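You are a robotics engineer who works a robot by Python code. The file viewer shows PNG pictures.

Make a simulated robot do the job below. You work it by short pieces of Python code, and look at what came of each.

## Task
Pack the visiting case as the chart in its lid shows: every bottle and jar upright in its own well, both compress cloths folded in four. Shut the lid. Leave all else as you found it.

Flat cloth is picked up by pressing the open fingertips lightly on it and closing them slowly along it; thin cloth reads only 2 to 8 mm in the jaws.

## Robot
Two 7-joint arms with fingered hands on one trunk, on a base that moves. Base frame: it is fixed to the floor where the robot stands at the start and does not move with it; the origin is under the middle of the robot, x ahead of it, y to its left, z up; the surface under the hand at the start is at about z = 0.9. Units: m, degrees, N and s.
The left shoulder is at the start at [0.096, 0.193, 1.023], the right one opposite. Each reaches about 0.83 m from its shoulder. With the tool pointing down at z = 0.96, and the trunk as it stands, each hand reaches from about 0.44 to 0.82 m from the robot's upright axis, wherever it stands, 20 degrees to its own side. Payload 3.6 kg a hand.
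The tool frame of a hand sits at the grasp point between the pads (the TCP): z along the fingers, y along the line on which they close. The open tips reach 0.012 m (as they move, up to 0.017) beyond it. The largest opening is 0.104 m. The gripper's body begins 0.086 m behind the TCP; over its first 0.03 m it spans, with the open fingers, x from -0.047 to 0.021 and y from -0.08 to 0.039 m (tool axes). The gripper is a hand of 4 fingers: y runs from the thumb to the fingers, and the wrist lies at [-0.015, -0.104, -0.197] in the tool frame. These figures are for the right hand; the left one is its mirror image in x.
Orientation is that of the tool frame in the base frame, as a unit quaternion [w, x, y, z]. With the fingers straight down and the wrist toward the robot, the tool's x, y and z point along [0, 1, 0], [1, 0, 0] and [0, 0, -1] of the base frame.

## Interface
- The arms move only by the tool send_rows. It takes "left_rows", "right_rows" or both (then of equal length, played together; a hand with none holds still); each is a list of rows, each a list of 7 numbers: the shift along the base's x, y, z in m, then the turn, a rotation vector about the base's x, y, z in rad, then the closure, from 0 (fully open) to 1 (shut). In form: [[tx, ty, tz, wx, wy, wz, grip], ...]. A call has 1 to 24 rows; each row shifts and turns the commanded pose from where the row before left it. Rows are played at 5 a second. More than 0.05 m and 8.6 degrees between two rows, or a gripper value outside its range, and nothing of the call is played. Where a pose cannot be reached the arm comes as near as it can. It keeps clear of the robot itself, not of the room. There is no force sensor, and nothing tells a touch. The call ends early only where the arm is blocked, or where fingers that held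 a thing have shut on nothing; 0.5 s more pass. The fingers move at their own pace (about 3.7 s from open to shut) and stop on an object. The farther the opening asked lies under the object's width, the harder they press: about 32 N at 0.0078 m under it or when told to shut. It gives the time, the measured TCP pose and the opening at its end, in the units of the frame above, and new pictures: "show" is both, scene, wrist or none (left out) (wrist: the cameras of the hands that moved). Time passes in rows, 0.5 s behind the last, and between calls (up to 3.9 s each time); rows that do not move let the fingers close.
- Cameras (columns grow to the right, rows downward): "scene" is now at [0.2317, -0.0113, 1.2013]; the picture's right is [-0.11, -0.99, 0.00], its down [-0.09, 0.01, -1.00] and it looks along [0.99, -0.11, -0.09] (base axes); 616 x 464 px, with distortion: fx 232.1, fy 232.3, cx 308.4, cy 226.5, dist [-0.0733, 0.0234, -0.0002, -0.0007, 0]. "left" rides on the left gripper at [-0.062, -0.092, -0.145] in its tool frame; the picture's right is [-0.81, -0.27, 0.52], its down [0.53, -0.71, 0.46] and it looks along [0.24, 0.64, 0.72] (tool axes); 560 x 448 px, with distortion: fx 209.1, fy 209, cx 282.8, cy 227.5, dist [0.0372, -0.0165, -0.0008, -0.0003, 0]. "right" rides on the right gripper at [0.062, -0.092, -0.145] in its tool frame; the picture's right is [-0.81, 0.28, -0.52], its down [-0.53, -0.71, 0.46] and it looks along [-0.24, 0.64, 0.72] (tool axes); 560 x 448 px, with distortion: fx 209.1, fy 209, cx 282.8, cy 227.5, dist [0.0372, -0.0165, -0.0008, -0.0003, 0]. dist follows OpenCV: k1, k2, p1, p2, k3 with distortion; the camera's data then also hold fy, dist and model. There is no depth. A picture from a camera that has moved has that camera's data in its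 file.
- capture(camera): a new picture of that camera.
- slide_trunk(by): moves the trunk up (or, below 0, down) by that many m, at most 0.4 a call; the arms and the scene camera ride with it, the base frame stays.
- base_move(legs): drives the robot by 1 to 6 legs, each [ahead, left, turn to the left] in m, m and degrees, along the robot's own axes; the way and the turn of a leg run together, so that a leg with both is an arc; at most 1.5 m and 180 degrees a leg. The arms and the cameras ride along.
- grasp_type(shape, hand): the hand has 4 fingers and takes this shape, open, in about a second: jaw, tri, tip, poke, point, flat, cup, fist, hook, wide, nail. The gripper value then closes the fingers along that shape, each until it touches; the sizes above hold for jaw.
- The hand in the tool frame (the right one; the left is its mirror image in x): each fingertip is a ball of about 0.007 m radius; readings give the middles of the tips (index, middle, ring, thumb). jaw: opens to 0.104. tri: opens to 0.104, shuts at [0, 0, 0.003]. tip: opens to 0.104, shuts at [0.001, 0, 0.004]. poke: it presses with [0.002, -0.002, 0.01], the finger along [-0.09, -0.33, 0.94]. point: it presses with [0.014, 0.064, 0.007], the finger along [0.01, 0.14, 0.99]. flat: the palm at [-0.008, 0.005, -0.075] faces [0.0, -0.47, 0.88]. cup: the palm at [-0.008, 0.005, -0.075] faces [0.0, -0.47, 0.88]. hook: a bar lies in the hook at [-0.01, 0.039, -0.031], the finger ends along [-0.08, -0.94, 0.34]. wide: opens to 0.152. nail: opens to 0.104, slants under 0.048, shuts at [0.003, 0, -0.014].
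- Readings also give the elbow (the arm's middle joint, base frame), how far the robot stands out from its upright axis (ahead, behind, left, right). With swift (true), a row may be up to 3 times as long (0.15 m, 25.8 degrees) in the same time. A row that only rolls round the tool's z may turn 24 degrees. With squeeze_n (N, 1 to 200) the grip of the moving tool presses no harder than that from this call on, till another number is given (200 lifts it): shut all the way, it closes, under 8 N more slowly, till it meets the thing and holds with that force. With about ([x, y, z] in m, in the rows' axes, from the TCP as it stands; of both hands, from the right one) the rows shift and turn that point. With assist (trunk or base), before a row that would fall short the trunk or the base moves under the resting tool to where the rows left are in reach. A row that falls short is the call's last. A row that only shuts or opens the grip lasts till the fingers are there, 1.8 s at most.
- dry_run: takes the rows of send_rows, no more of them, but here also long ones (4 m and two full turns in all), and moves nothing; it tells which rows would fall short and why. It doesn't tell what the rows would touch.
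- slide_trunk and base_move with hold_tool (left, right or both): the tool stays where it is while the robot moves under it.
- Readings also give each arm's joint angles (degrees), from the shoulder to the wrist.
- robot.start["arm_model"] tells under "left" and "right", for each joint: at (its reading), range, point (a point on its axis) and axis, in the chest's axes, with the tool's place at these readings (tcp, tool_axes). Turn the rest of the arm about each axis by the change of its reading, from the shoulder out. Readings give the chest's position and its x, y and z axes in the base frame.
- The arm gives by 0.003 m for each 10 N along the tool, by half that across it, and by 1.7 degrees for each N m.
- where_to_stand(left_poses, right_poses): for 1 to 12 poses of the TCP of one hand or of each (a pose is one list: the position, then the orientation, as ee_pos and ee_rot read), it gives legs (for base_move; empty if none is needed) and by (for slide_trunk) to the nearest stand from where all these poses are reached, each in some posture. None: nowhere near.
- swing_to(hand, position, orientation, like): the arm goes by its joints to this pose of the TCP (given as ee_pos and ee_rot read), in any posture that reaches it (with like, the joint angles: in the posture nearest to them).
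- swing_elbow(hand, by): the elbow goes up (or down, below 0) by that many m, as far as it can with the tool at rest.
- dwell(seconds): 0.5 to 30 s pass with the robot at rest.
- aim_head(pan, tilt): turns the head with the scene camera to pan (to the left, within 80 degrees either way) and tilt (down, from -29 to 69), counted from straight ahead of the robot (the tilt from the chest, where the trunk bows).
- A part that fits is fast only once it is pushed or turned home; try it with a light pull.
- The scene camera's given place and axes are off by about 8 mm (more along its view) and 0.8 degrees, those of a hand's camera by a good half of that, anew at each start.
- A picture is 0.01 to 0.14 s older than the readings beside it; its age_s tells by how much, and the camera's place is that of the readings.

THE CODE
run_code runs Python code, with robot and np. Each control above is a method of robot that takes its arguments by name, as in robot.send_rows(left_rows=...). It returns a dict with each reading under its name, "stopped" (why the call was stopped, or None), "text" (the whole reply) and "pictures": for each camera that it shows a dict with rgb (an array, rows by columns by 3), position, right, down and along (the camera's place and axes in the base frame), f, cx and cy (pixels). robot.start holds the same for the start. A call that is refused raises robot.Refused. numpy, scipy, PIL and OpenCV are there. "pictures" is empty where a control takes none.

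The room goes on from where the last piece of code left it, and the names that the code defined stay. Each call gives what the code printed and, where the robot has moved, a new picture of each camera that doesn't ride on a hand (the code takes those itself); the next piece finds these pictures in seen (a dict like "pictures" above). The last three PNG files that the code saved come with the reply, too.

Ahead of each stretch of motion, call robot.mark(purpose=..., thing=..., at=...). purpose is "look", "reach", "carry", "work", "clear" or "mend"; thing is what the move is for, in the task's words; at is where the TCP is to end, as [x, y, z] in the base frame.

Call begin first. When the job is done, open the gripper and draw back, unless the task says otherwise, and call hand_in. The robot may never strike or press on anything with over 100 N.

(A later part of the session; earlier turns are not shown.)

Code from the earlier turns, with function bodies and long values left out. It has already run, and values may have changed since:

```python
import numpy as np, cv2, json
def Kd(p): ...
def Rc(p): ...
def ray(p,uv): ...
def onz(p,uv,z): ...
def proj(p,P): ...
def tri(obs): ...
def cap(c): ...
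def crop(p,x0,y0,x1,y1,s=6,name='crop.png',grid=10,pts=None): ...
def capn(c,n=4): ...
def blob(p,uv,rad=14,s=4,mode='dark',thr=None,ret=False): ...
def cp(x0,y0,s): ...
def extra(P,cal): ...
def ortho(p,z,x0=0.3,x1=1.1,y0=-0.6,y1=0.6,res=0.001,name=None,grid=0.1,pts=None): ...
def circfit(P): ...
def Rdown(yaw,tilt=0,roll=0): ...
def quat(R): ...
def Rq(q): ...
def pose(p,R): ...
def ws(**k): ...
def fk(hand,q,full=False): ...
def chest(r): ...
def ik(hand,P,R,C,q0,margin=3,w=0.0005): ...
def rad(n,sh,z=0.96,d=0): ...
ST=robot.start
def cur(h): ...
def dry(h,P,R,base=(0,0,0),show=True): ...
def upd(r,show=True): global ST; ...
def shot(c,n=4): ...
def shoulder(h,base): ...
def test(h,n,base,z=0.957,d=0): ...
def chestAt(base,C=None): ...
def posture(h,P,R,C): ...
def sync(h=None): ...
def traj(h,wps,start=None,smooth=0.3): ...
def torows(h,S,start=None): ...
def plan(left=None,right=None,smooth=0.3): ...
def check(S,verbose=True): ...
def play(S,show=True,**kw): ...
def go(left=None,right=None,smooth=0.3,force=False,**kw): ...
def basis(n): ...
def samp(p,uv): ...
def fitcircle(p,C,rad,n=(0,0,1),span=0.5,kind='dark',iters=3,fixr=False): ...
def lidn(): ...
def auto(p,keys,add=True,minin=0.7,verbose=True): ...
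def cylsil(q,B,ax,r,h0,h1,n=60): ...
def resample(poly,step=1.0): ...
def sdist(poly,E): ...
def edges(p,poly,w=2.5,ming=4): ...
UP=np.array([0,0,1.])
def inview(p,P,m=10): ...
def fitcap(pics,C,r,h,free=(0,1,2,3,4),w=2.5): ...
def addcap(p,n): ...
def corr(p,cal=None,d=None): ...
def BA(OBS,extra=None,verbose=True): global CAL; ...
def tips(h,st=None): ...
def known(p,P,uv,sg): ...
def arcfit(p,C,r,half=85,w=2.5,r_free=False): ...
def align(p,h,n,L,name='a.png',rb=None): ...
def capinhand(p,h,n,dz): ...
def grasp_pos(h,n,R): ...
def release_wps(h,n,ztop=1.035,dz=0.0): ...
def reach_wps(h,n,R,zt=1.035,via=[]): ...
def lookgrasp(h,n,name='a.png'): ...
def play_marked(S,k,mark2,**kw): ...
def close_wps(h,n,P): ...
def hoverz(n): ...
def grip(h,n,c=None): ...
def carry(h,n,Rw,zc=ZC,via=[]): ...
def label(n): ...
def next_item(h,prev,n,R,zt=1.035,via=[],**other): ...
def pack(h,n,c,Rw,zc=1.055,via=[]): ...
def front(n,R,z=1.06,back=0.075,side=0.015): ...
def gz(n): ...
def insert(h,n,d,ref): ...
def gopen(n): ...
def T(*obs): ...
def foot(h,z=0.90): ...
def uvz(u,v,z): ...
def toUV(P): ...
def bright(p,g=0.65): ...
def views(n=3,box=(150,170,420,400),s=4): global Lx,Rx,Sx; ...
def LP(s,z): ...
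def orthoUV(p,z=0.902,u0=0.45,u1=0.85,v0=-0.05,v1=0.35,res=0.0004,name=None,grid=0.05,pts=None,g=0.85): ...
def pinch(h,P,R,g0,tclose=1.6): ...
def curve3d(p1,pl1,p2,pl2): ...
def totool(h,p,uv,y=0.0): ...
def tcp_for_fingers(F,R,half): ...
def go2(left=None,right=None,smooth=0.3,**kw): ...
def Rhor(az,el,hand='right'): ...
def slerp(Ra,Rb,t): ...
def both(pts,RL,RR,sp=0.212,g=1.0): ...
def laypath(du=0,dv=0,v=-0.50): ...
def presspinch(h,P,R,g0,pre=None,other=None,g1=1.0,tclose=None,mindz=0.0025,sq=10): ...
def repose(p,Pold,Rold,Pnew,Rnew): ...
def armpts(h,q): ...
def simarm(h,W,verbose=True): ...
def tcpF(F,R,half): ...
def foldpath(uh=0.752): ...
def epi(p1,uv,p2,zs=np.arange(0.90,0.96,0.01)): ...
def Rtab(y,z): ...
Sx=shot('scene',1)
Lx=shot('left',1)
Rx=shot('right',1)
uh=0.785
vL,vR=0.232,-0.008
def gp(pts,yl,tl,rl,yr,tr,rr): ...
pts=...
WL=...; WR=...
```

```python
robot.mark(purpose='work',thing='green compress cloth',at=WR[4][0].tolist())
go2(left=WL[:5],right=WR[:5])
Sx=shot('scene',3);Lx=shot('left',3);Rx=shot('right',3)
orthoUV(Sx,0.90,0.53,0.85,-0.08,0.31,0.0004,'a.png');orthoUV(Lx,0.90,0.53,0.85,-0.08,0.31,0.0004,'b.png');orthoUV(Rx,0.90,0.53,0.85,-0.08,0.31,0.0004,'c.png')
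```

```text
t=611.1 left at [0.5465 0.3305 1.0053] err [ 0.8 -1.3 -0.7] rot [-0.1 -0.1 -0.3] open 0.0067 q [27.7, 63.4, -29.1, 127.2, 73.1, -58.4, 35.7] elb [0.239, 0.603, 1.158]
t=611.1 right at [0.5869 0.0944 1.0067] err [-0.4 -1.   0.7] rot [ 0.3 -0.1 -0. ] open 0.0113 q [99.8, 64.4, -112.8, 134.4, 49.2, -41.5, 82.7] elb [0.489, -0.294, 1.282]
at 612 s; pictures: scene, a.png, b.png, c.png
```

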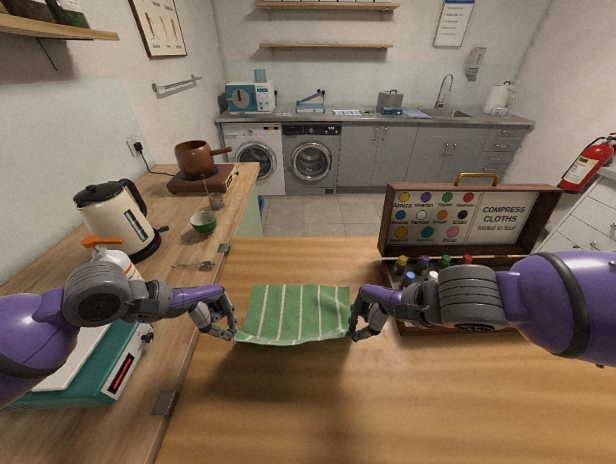

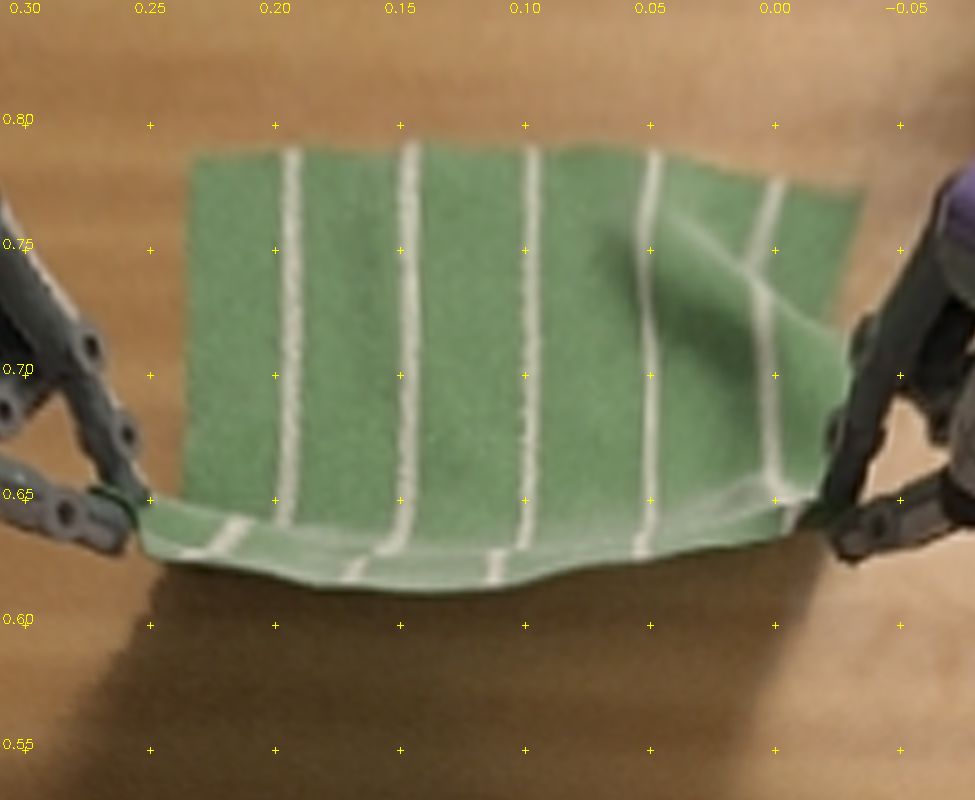

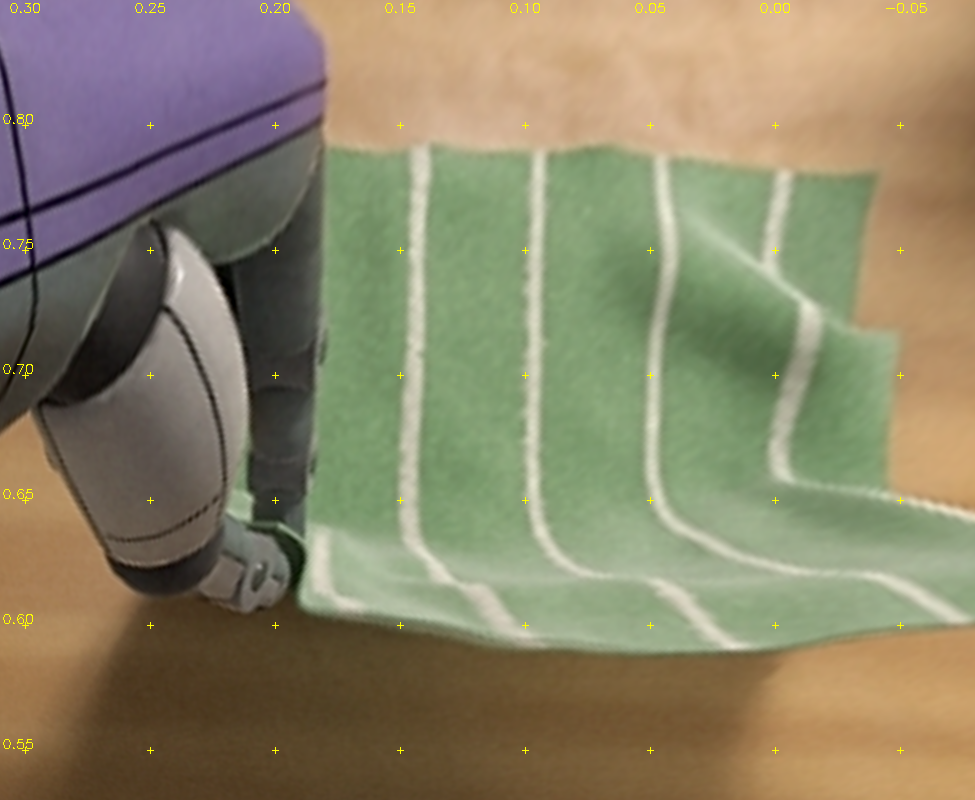

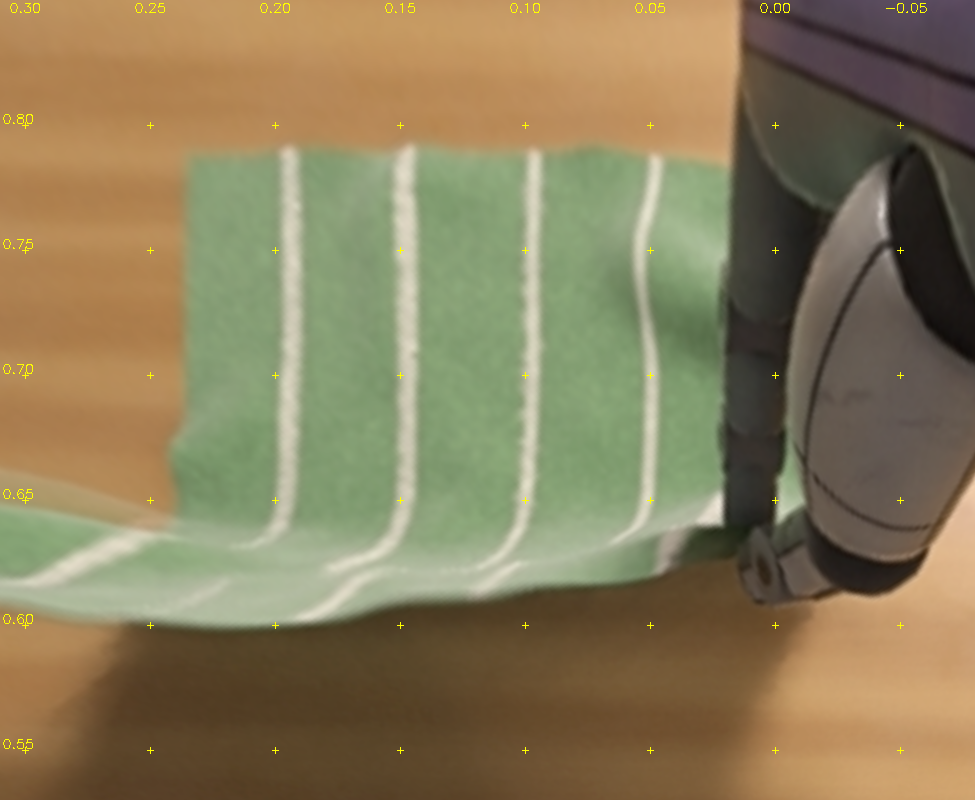

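```python
L2=[(uvz(0.580,0.226,0.998),Rdown(-10,-8,-30),1.0,1.0,0.5),(uvz(0.635,0.223,0.998),Rdown(-8,-14,-28),1.0,1.0,0.7),(uvz(0.705,0.221,0.974),Rdown(-5,-20,-25),1.0,1.0,0.7),(uvz(0.774,0.220,0.924),Rdown(-3,-22,-22),1.0,1.0,1.0)]
R2=[(uvz(0.567,-0.014,0.998),Rdown(23,-6,25),1.0,1.0,0.5),(uvz(0.63,-0.017,0.998),Rdown(23,-14,22),1.0,1.0,0.7),(uvz(0.70,-0.019,0.974),Rdown(20,-20,20),1.0,1.0,0.7),(uvz(0.769,-0.020,0.924),Rdown(18,-22,18),1.0,1.0,1.0)]
simarm('left',L2);simarm('right',R2)
robot.mark(purpose='work',thing='green compress cloth',at=R2[-1][0].tolist())
go2(left=L2,right=R2)
Sx=shot('scene',3);Lx=shot('left',3);Rx=shot('right',3)
orthoUV(Sx,0.903,0.58,0.85,-0.08,0.31,0.0004,'a.png');crop(bright(Lx,0.8),230,140,560,448,3,'b.png',grid=20);crop(bright(Rx,0.8),0,140,330,448,3,'c.png',grid=20)
```

```text
0 [ 27.  64. -29. 128.  73. -58.  36.] 0.0 elb [0.237 0.604 1.16 ] fore [0.327 0.57  1.158] wrist [0.484 0.455 1.181]
2 [ 25.  64. -29. 129.  71. -57.  38.] 0.0 elb [0.232 0.604 1.159] fore [0.322 0.568 1.155] wrist [0.476 0.448 1.176]
4 [ 32.  59. -32. 124.  71. -64.  38.] 0.0 elb [0.26  0.593 1.143] fore [0.35  0.559 1.145] wrist [0.506 0.445 1.18 ]
6 [ 40.  52. -35. 116.  70. -71.  38.] 0.0 elb [0.296 0.577 1.131] fore [0.388 0.548 1.138] wrist [0.547 0.443 1.184]
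8 [ 47.  46. -39. 105.  69. -76.  35.] 0.0 elb [0.335 0.557 1.124] fore [0.429 0.533 1.13 ] wrist [0.595 0.441 1.177]
10 [ 52.  40. -42.  94.  67. -78.  32.] 0.0 elb [0.367 0.537 1.122] fore [0.462 0.52  1.124] wrist [0.636 0.44  1.165]
12 [ 55.  35. -44.  84.  65. -77.  28.] 0.0 elb [0.388 0.519 1.121] fore [0.484 0.508 1.117] wrist [0.665 0.44  1.147]
14 [ 58.  31. -45.  74.  64. -75.  23.] 0.0 elb [0.41  0.5   1.122] fore [0.506 0.495 1.112] wrist [0.693 0.44  1.131]
15 [ 59.  30. -46.  72.  64. -75.  22.] 0.0 elb [0.414 0.496 1.123] fore [0.51  0.493 1.112] wrist [0.698 0.44  1.127]
0 [  99.   65. -113.  135.   48.  -42.   83.] 0.0 elb [ 0.488 -0.295  1.28 ] fore [ 0.526 -0.213  1.245] wrist [ 0.548 -0.027  1.19 ]
2 [  97.   67. -113.  139.   41.  -42.   86.] 0.0 elb [ 0.475 -0.305  1.274] fore [ 0.51  -0.223  1.238] wrist [ 0.527 -0.035  1.182]
4 [ 101.   63. -114.  132.   53.  -42.   80.] 0.0 elb [ 0.495 -0.29   1.284] fore [ 0.535 -0.209  1.248] wrist [ 0.562 -0.025  1.188]
6 [ 104.   57. -115.  122.   67.  -42.   71.] 0.0 elb [ 0.52  -0.265  1.295] fore [ 0.567 -0.189  1.259] wrist [ 0.61  -0.009  1.193]
8 [ 104.   50. -115.  110.   77.  -42.   64.] 0.0 elb [ 0.542 -0.237  1.296] fore [ 0.597 -0.167  1.258] wrist [0.657 0.005 1.185]
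10 [ 102.   44. -114.   99.   85.  -43.   56.] 0.0 elb [ 0.559 -0.21   1.289] fore [ 0.621 -0.146  1.25 ] wrist [0.697 0.017 1.172]
12 [  99.   40. -114.   89.   89.  -42.   50.] 0.0 elb [ 0.57  -0.187  1.276] fore [ 0.637 -0.129  1.236] wrist [0.725 0.025 1.154]
14 [  96.   35. -112.   79.   93.  -43.   44.] 0.0 elb [ 0.578 -0.163  1.261] fore [ 0.65  -0.112  1.221] wrist [0.752 0.032 1.136]
15 [  95.   34. -112.   77.   94.  -43.   43.] 0.0 elb [ 0.58  -0.158  1.257] fore [ 0.652 -0.109  1.218] wrist [0.757 0.034 1.133]
t=615.8 left at [0.7251 0.3499 0.9227] err [ 1.1 -1.2 -1.3] rot [ 0.2  0.  -0.3] open 0.0064 q [59.0, 29.4, -45.4, 71.2, 63.3, -74.8, 22.0] elb [0.416, 0.495, 1.122]
t=615.8 right at [0.7603 0.1128 0.9243] err [-0.5 -1.   0.3] rot [ 0.1 -0.1  0.1] open 0.0113 q [94.7, 34.4, -110.7, 77.2, 93.3, -43.4, 42.7] elb [0.579, -0.161, 1.255]
at 617 s; pictures: scene, a.png, b.png, c.png
```

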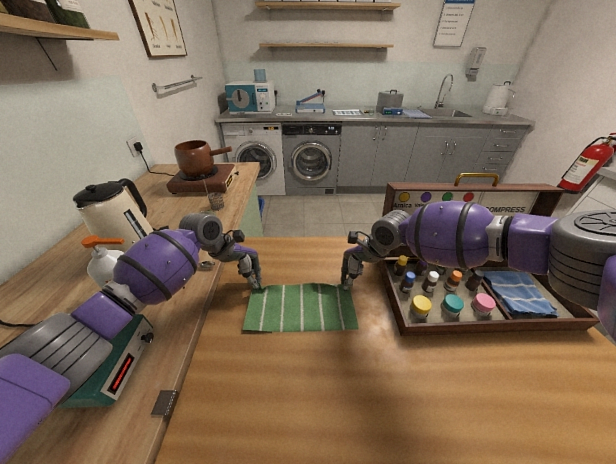

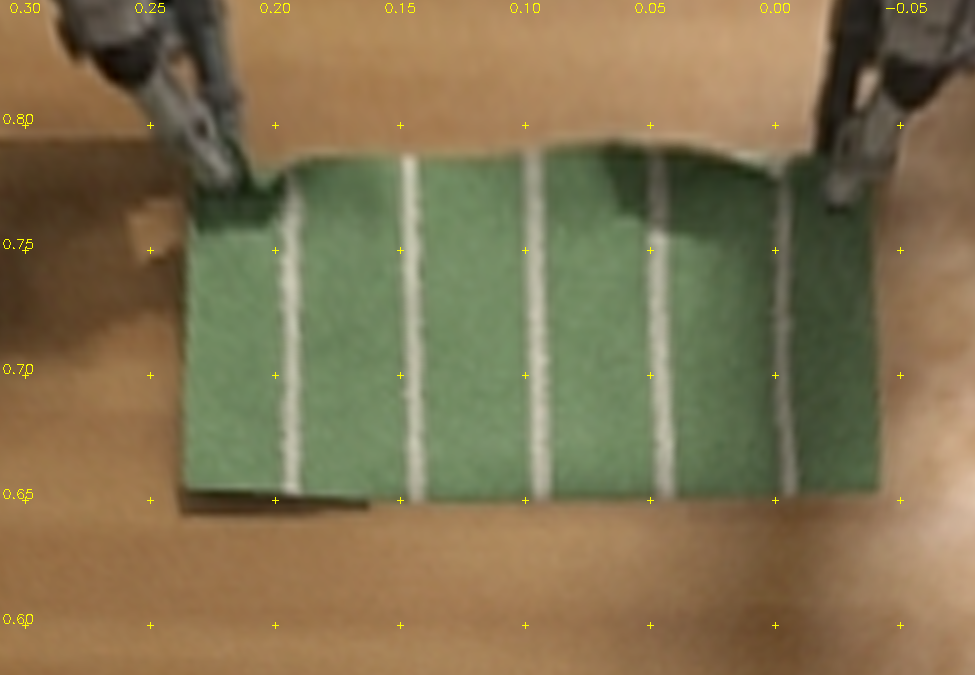

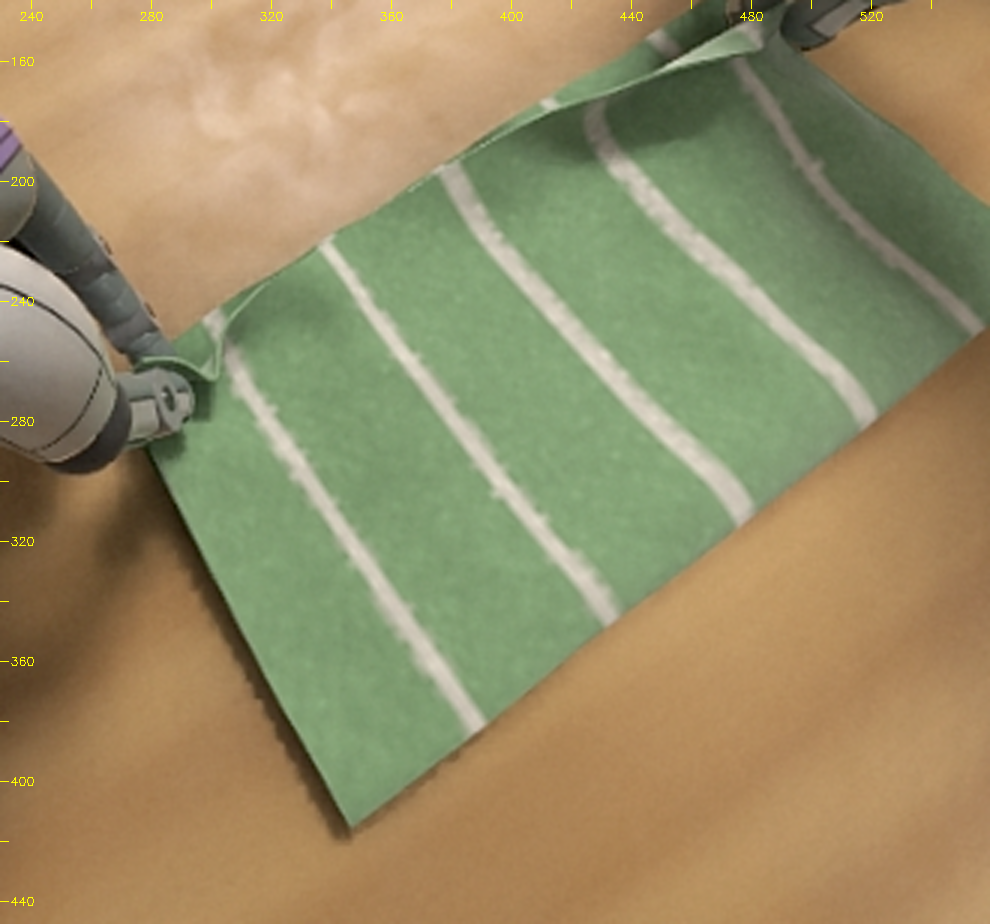

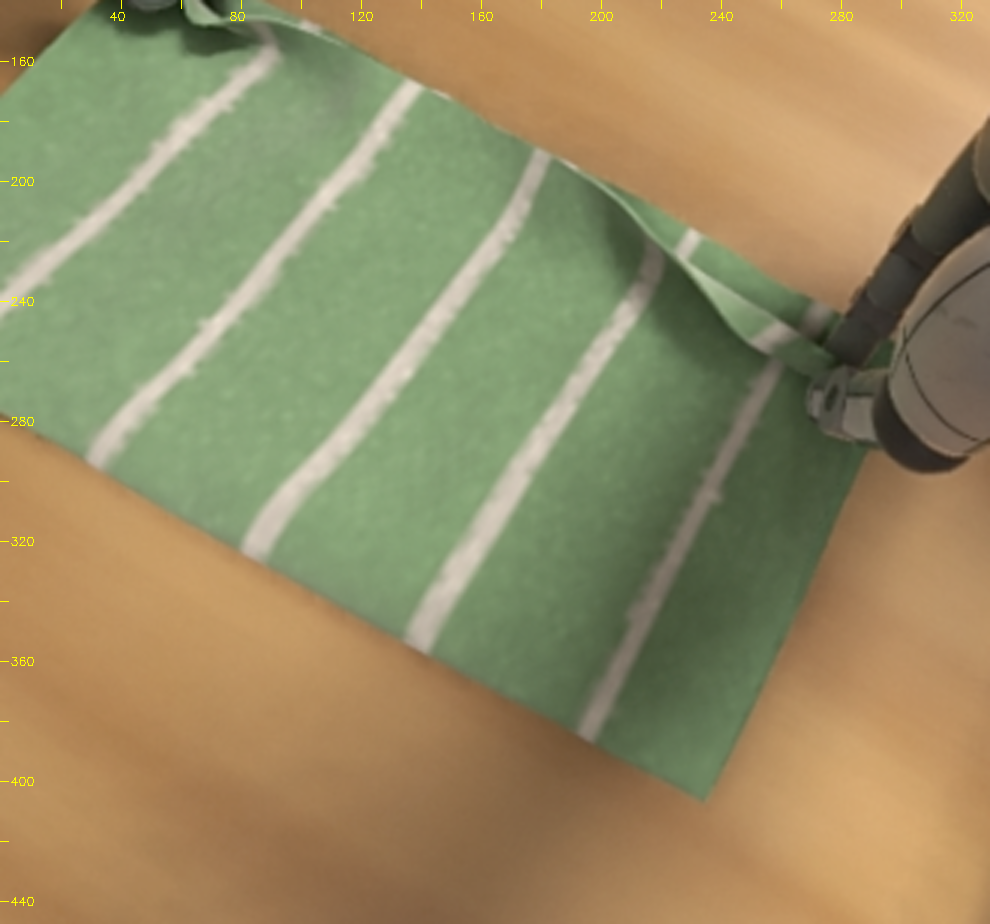

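```python
robot.mark(purpose='clear',thing='green compress cloth',at=uvz(0.80,-0.02,0.975).tolist())
WL=[(uvz(0.779,0.220,0.924),Rdown(-3,-22,-22),0.72,1.0,1.2),(uvz(0.808,0.224,0.932),Rdown(-3,-16,-20),0.70,0.05),(uvz(0.808,0.235,0.985),Rdown(-8,-4,-12),0.68,0.10),(uvz(0.70,0.29,1.07),Rdown(-25,10),0.68,0.14)]
WR=[(uvz(0.774,-0.020,0.924),Rdown(18,-22,18),0.72,1.0,1.2),(uvz(0.803,-0.024,0.932),Rdown(18,-16,16),0.70,0.05),(uvz(0.80,-0.02,0.975),Rdown(30,-4,8),0.66,0.10),(uvz(0.73,0.07,0.975),Rdown(88,0),0.54,0.14,1.0)]
simarm('left',WL)
go2(left=WL,right=WR)
Sx=shot('scene',3);Lx=shot('left',3);Rx=shot('right',3)
orthoUV(Sx,0.903,0.58,0.85,-0.08,0.31,0.0004,'a.png');orthoUV(Lx,0.903,0.58,0.85,-0.08,0.31,0.0004,'b.png');orthoUV(Rx,0.903,0.58,0.85,-0.08,0.31,0.0004,'c.png')
```

```text
0 [ 59.  30. -45.  72.  63. -75.  22.] 0.0 elb [0.414 0.496 1.122] fore [0.51  0.493 1.111] wrist [0.699 0.44  1.127]
2 [ 59.  29. -45.  71.  64. -75.  22.] 0.0 elb [0.416 0.495 1.123] fore [0.512 0.492 1.111] wrist [0.7   0.441 1.127]
4 [ 59.  29. -45.  70.  64. -75.  22.] 0.0 elb [0.417 0.494 1.123] fore [0.513 0.491 1.112] wrist [0.702 0.441 1.127]
6 [ 60.  29. -45.  70.  63. -74.  21.] 0.0 elb [0.419 0.493 1.124] fore [0.515 0.491 1.113] wrist [0.704 0.441 1.128]
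8 [ 61.  29. -45.  69.  62. -72.  19.] 0.0 elb [0.422 0.492 1.127] fore [0.519 0.491 1.116] wrist [0.708 0.444 1.132]
10 [ 60.  31. -45.  75.  60. -69.  18.] 0.0 elb [0.415 0.503 1.13 ] fore [0.511 0.498 1.125] wrist [0.697 0.443 1.152]
12 [ 59.  37. -44.  87.  57. -68.  18.] 0.0 elb [0.393 0.529 1.136] fore [0.489 0.515 1.14 ] wrist [0.665 0.442 1.184]
14 [ 54.  47. -41. 103.  59. -66.  16.] 0.0 elb [0.351 0.564 1.145] fore [0.444 0.543 1.157] wrist [0.611 0.454 1.209]
16 [ 49.  58. -37. 115.  63. -61.  13.] 0.0 elb [0.303 0.596 1.167] fore [0.395 0.57  1.181] wrist [0.555 0.469 1.232]
18 [ 45.  65. -33. 122.  66. -57.  10.] 0.0 elb [0.271 0.613 1.189] fore [0.363 0.585 1.202] wrist [0.521 0.479 1.246]
t=622.4 left at [0.6395 0.4052 1.0693] err [ 0.5 -1.9 -0.7] rot [ 0.3  0.1 -0.1] open 0.0327 q [45.5, 64.9, -34.3, 121.9, 65.4, -56.7, 10.8] elb [0.273, 0.612, 1.19]
t=622.4 right at [0.7058 0.1956 0.9755] err [-1.  -0.1  0.5] rot [0.2 0.1 0.1] open 0.0474 q [94.8, 32.6, -103.7, 87.9, 105.5, -39.3, -33.4] elb [0.582, -0.15, 1.26]
at 622 s; pictures: scene, a.png, b.png, c.png
```

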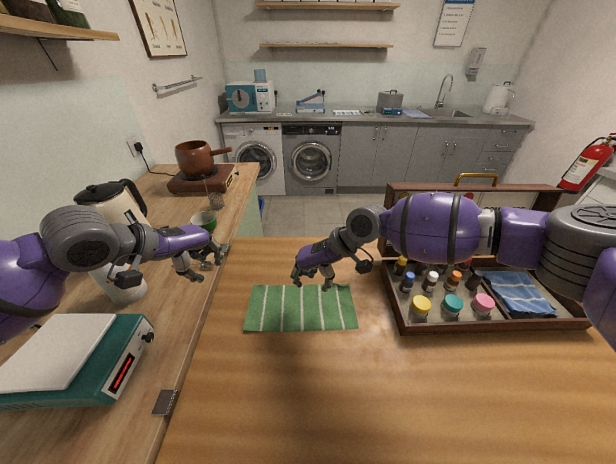

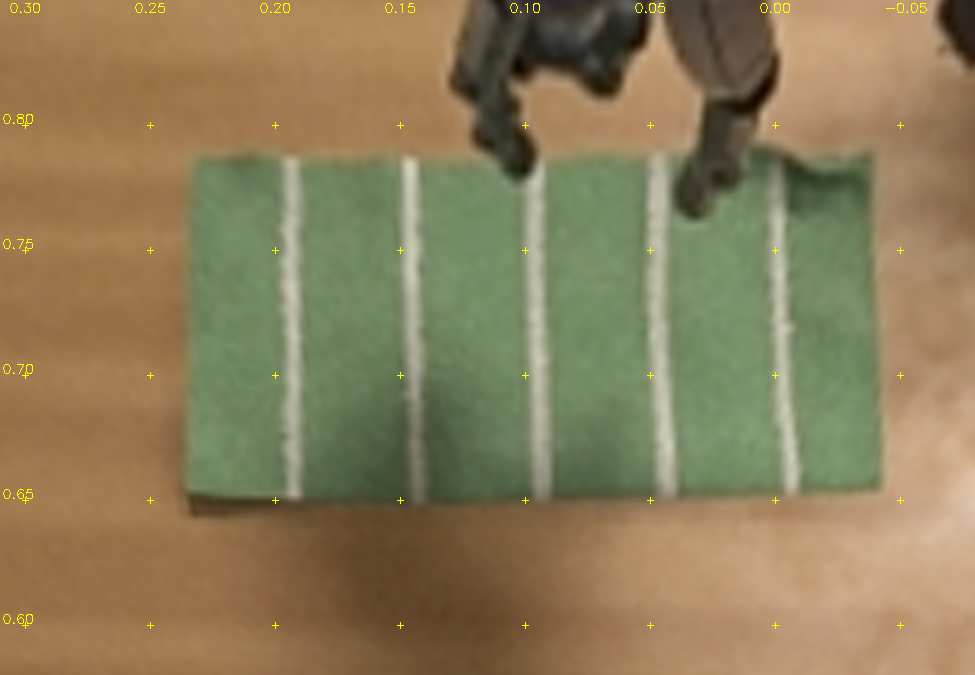

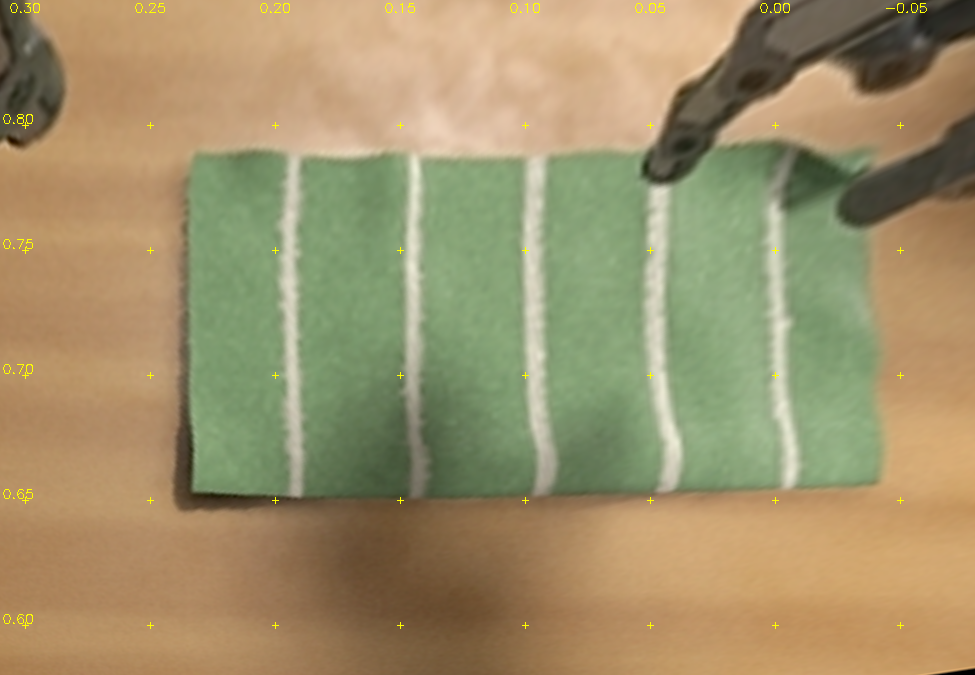

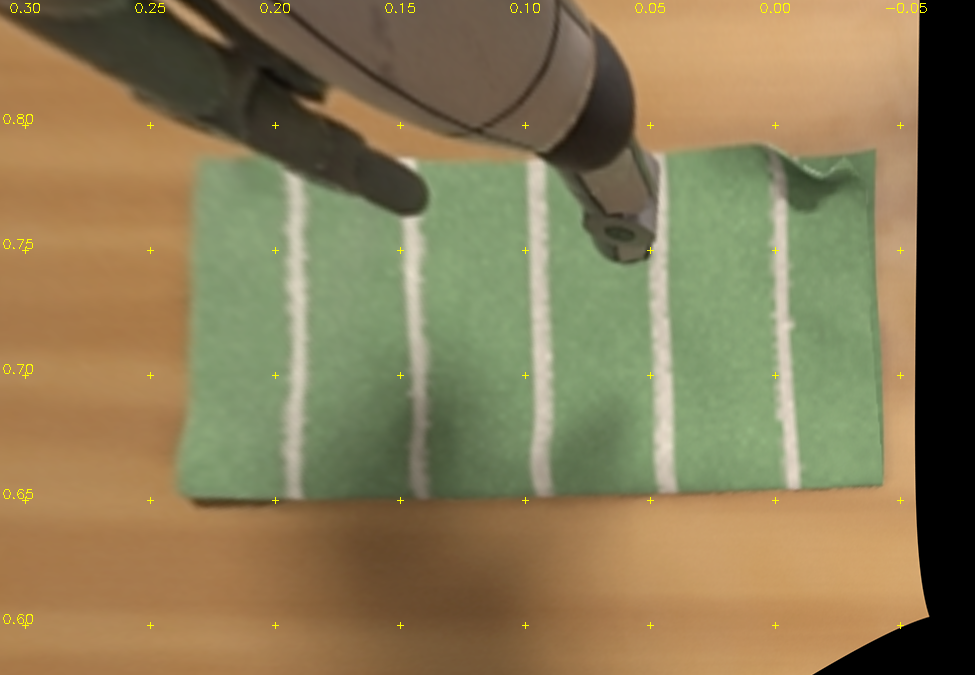

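```python
P=uvz(0.7205,0.096,0.9085);R=Rdown(101,0.2)
robot.mark(purpose='reach',thing='green compress cloth',at=P.tolist())
go2(right=[(P+UP*0.024,R,0.52,0.10),(P,R,0.52,0.035),(None,None,0.52,0.1,0.2)])
dz=cur('right')[0][2]-P[2];print('press',dz,toUV(tips('right')[[0,3]]).round(4).tolist())
if 0.0028<dz<0.006:
    robot.mark(purpose='work',thing='green compress cloth',at=P.tolist())
    go2(right=[(None,None,0.74,0.1,1.1),(None,None,1.0,0.1,1.1),(None,None,1.0,0.1,0.3)],squeeze_n=10)
    print(np.array(ST['right_fingertips'])[[0,3]])
views(3,box=(220,230,380,370),s=6)
orthoUV(Sx,0.903,0.58,0.85,-0.08,0.31,0.0004,'a.png');crop(bright(Lx,0.8),280,100,500,330,4,'b.png',grid=20)
```

```text
t=624.2 right at [0.6926 0.2195 0.9122] err [-0.3 -0.2  3.7] rot [-0.1  0.2 -0.2] open 0.0495 q [85.5, 24.5, -100.4, 75.2, 111.7, -43.8, -55.2] elb [0.583, -0.109, 1.211]
press 0.0037000000000000366 [[0.7194, 0.127, 0.9084], [0.7208, 0.0622, 0.9089]]
t=628.2 right at [0.6928 0.2199 0.9114] err [-0.1  0.2  2.9] rot [ 0.1  0.2 -0.2] open 0.0123 q [85.3, 24.6, -100.3, 75.0, 112.0, -43.7, -55.6] elb [0.583, -0.109, 1.21]
[[ 0.0008  0.0086  0.0023]
 [ 0.0002 -0.0071  0.0005]]
at 628 s; pictures: scene, c.png, a.png, b.png
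```

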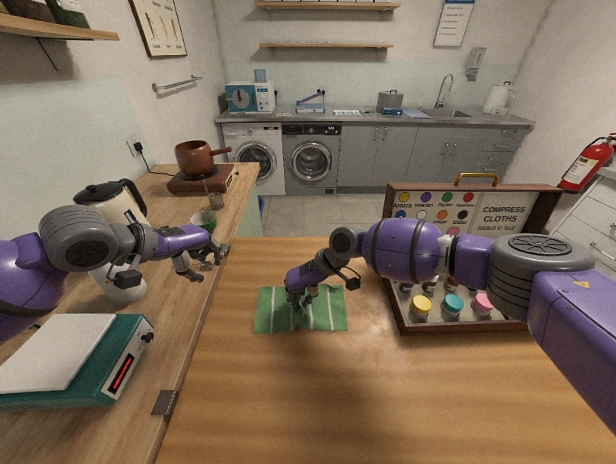

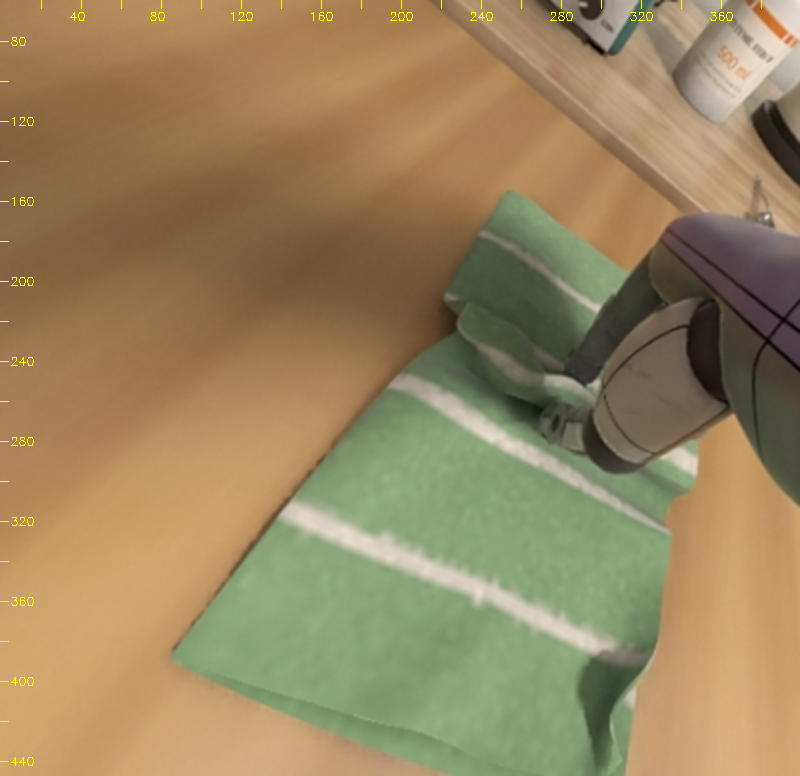

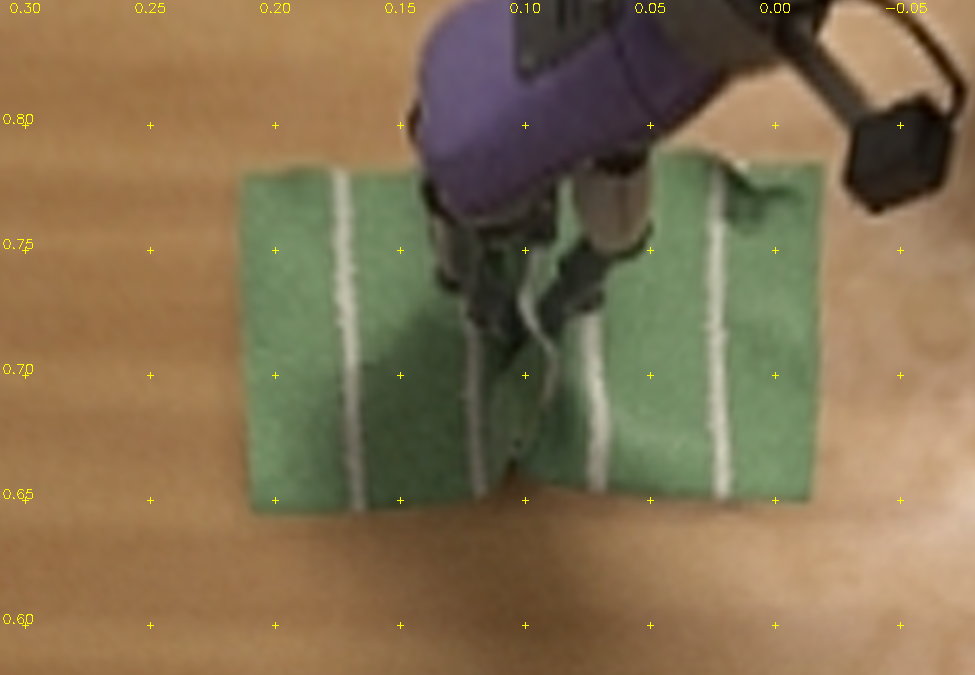

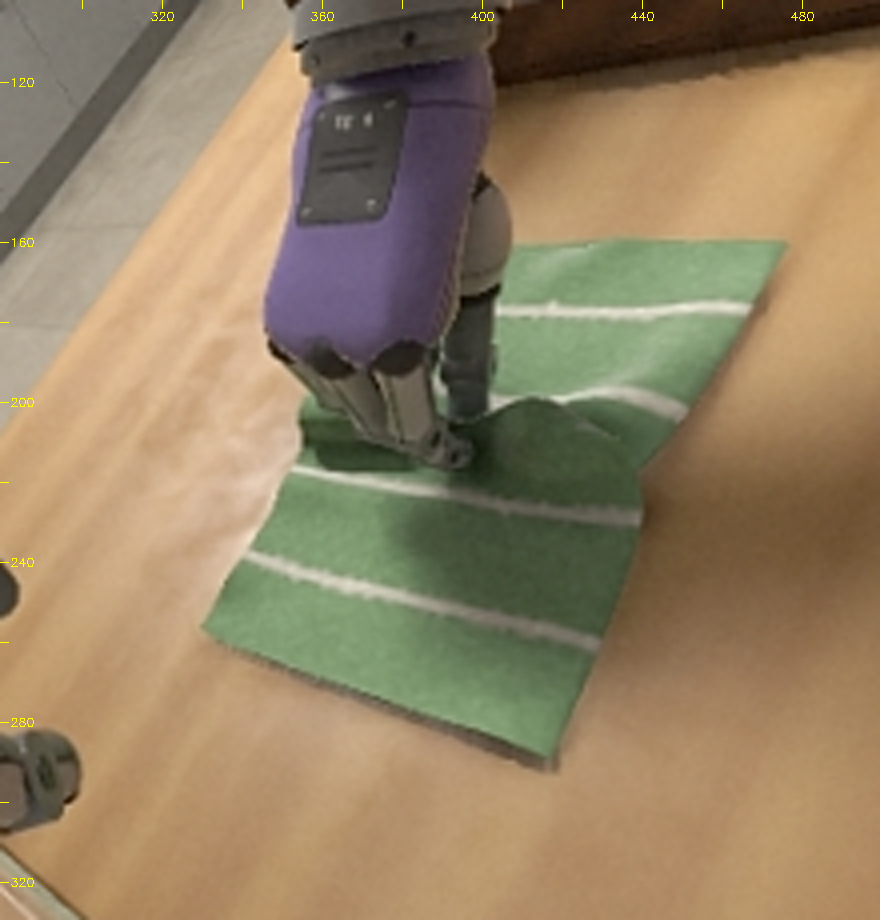

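```python
robot.mark(purpose='carry',thing='green compress cloth',at=uvz(0.70,0.08,1.06).tolist())
go2(right=[(uvz(0.7205,0.096,0.95),R,1.0,0.05),(uvz(0.718,0.094,1.06),R,1.0,0.09)])
print(np.array(ST['right_fingertips'])[[0,3]])
views(3,box=(220,210,380,360),s=6)
crop(bright(Lx,0.8),260,40,500,300,4,'b.png',grid=20);crop(bright(Rx,0.8),140,160,400,400,4,'c.png',grid=20)
```

```text
t=631.1 right at [0.6906 0.2162 1.0604] err [-0.2 -1.1  0.4] rot [ 0.   0.2 -0.2] open 0.0119 q [100.9, 30.1, -97.1, 87.5, 114.9, -53.2, -43.1] elb [0.589, -0.137, 1.293]
[[ 0.0008  0.0086  0.0023]
 [ 0.0002 -0.0071  0.0005]]
at 632 s; pictures: scene, a.png, b.png, c.png
```

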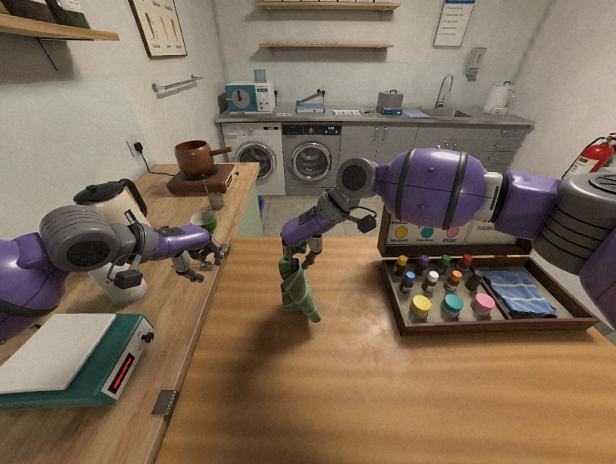

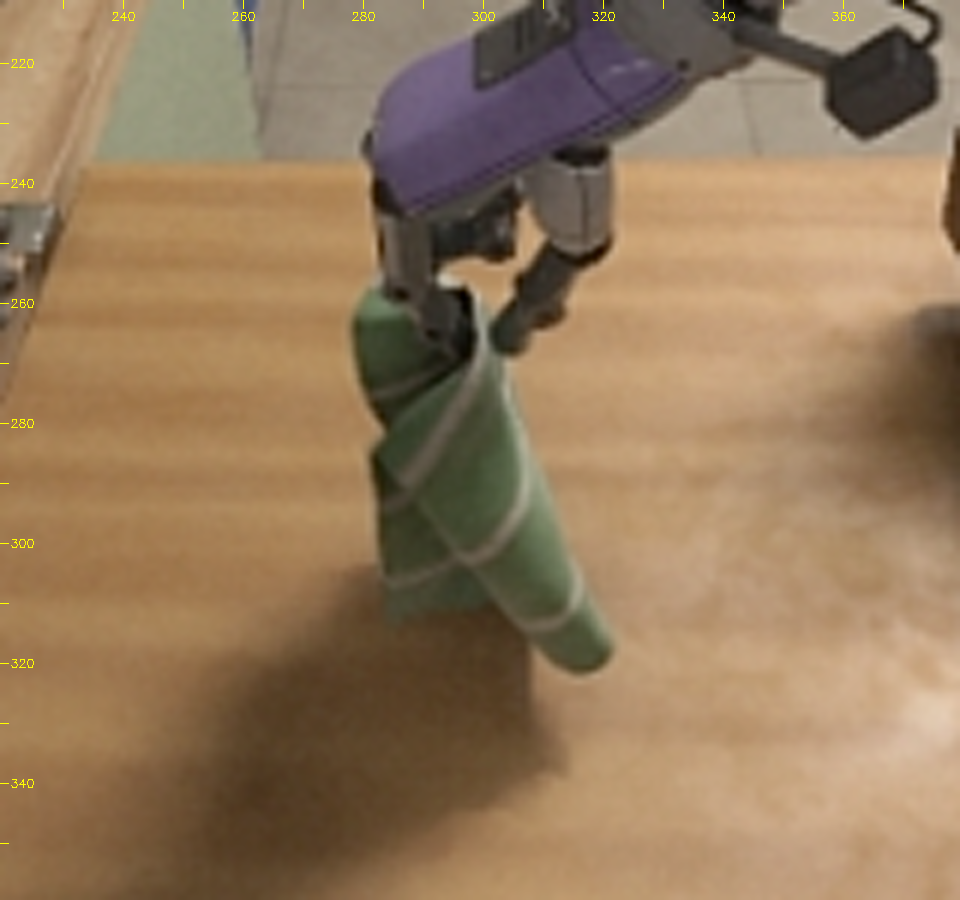

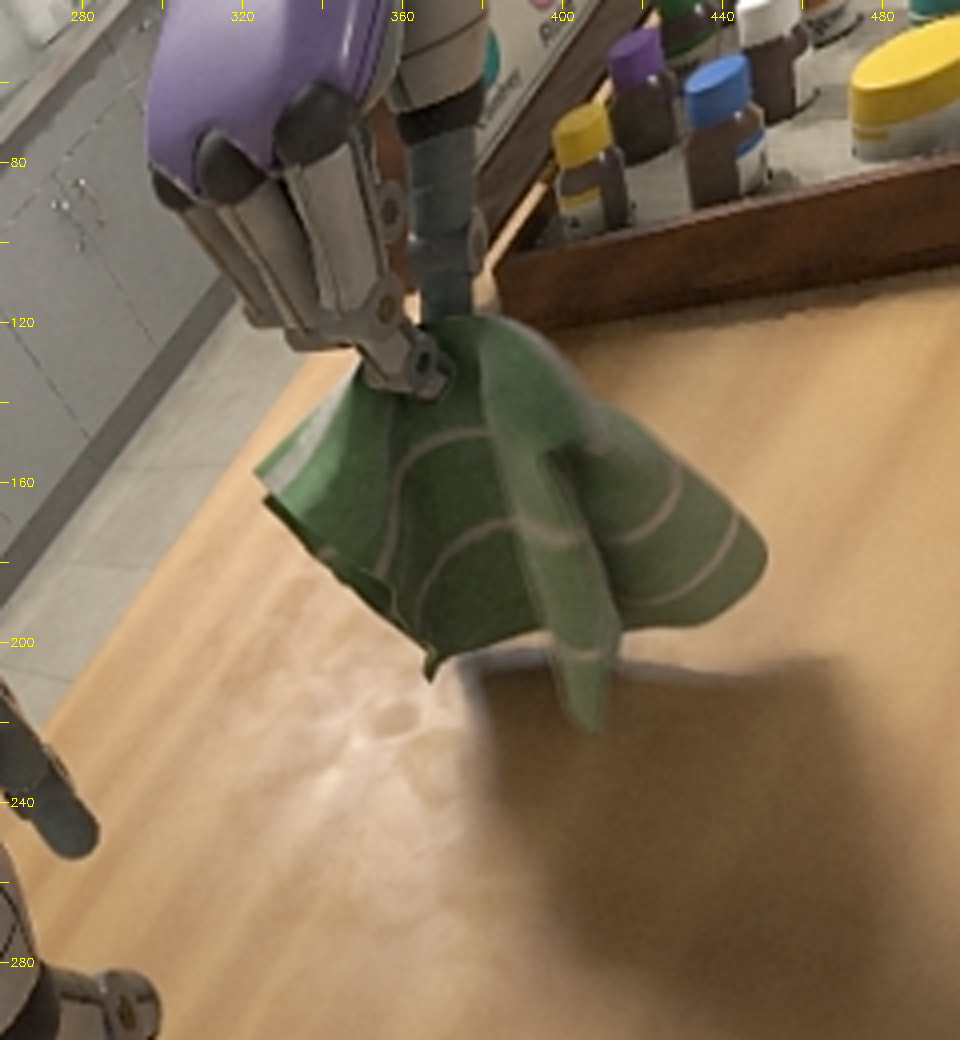

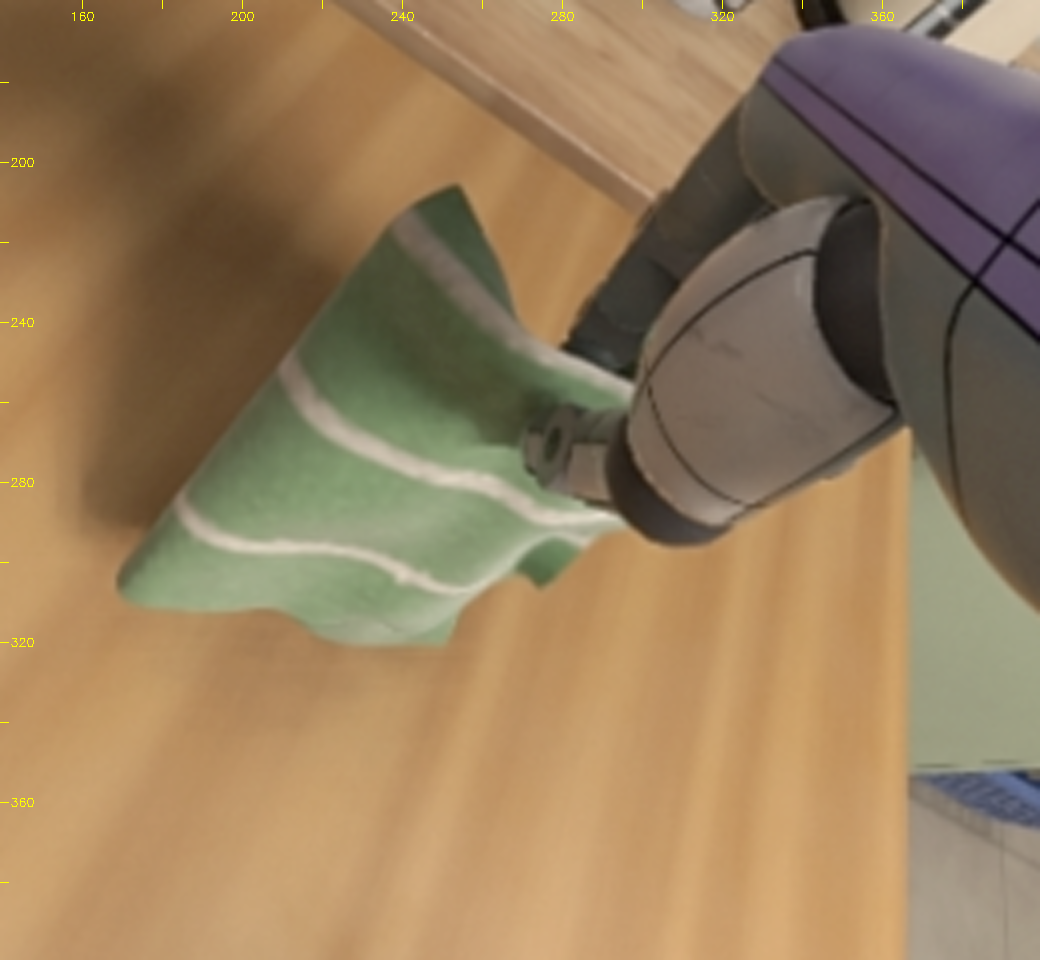

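```python
for nm,ob in [('F near bottom',((Sx,(285,313)),(Lx,(407,222)))),('N near bottom',((Sx,(320,319.5)),(Lx,(451,178)),(Rx,(169,306)))),('crease near',((Sx,(281.5,284.5)),(Lx,(397,151)),(Rx,(254,205.5)))),('crease far',((Sx,(279,261)),(Lx,(323,157)))),('far bottom',((Lx,(367,209)),(Rx,(275,306)))),('N far bottom',((Lx,(367,203)),(Rx,(250,321))))]:
    print(nm,toUV(T(*ob)).round(3))
Lx=shot('left',6);Sx=shot('scene',6)
crop(bright(Lx,0.55),310,105,465,235,7,'b.png',grid=10);crop(bright(Sx,0.6),265,245,335,330,11,'a.png',grid=10)
```

```text
[0.6489 0.2498 0.9308] [[0.1, -0.6], [1.0, 0.6]]
F near bottom [0.682 0.133 0.931]
[0.6415 0.1654 0.9333] [[-0.4, 0.4], [-0.0, -0.5], [0.2, 0.6]]
N near bottom [0.66  0.052 0.933]
[0.6375 0.2472 1.0551] [[-0.3, -0.6], [-0.9, 0.2], [-2.3, 0.2]]
crease near [0.671 0.133 1.055]
[0.7059 0.2717 1.0594] [[-0.9, -4.1], [7.2, 2.6]]
crease far [0.742 0.145 1.059]
[0.7433 0.2437 0.9171] [[-7.6, -2.0], [-8.8, -1.1]]
far bottom [0.774 0.111 0.917]
[0.744  0.2208 0.9003] [[3.1, 0.3], [3.7, 0.1]]
N far bottom [0.771 0.088 0.9  ]
at 633 s; pictures: b.png, a.png
```

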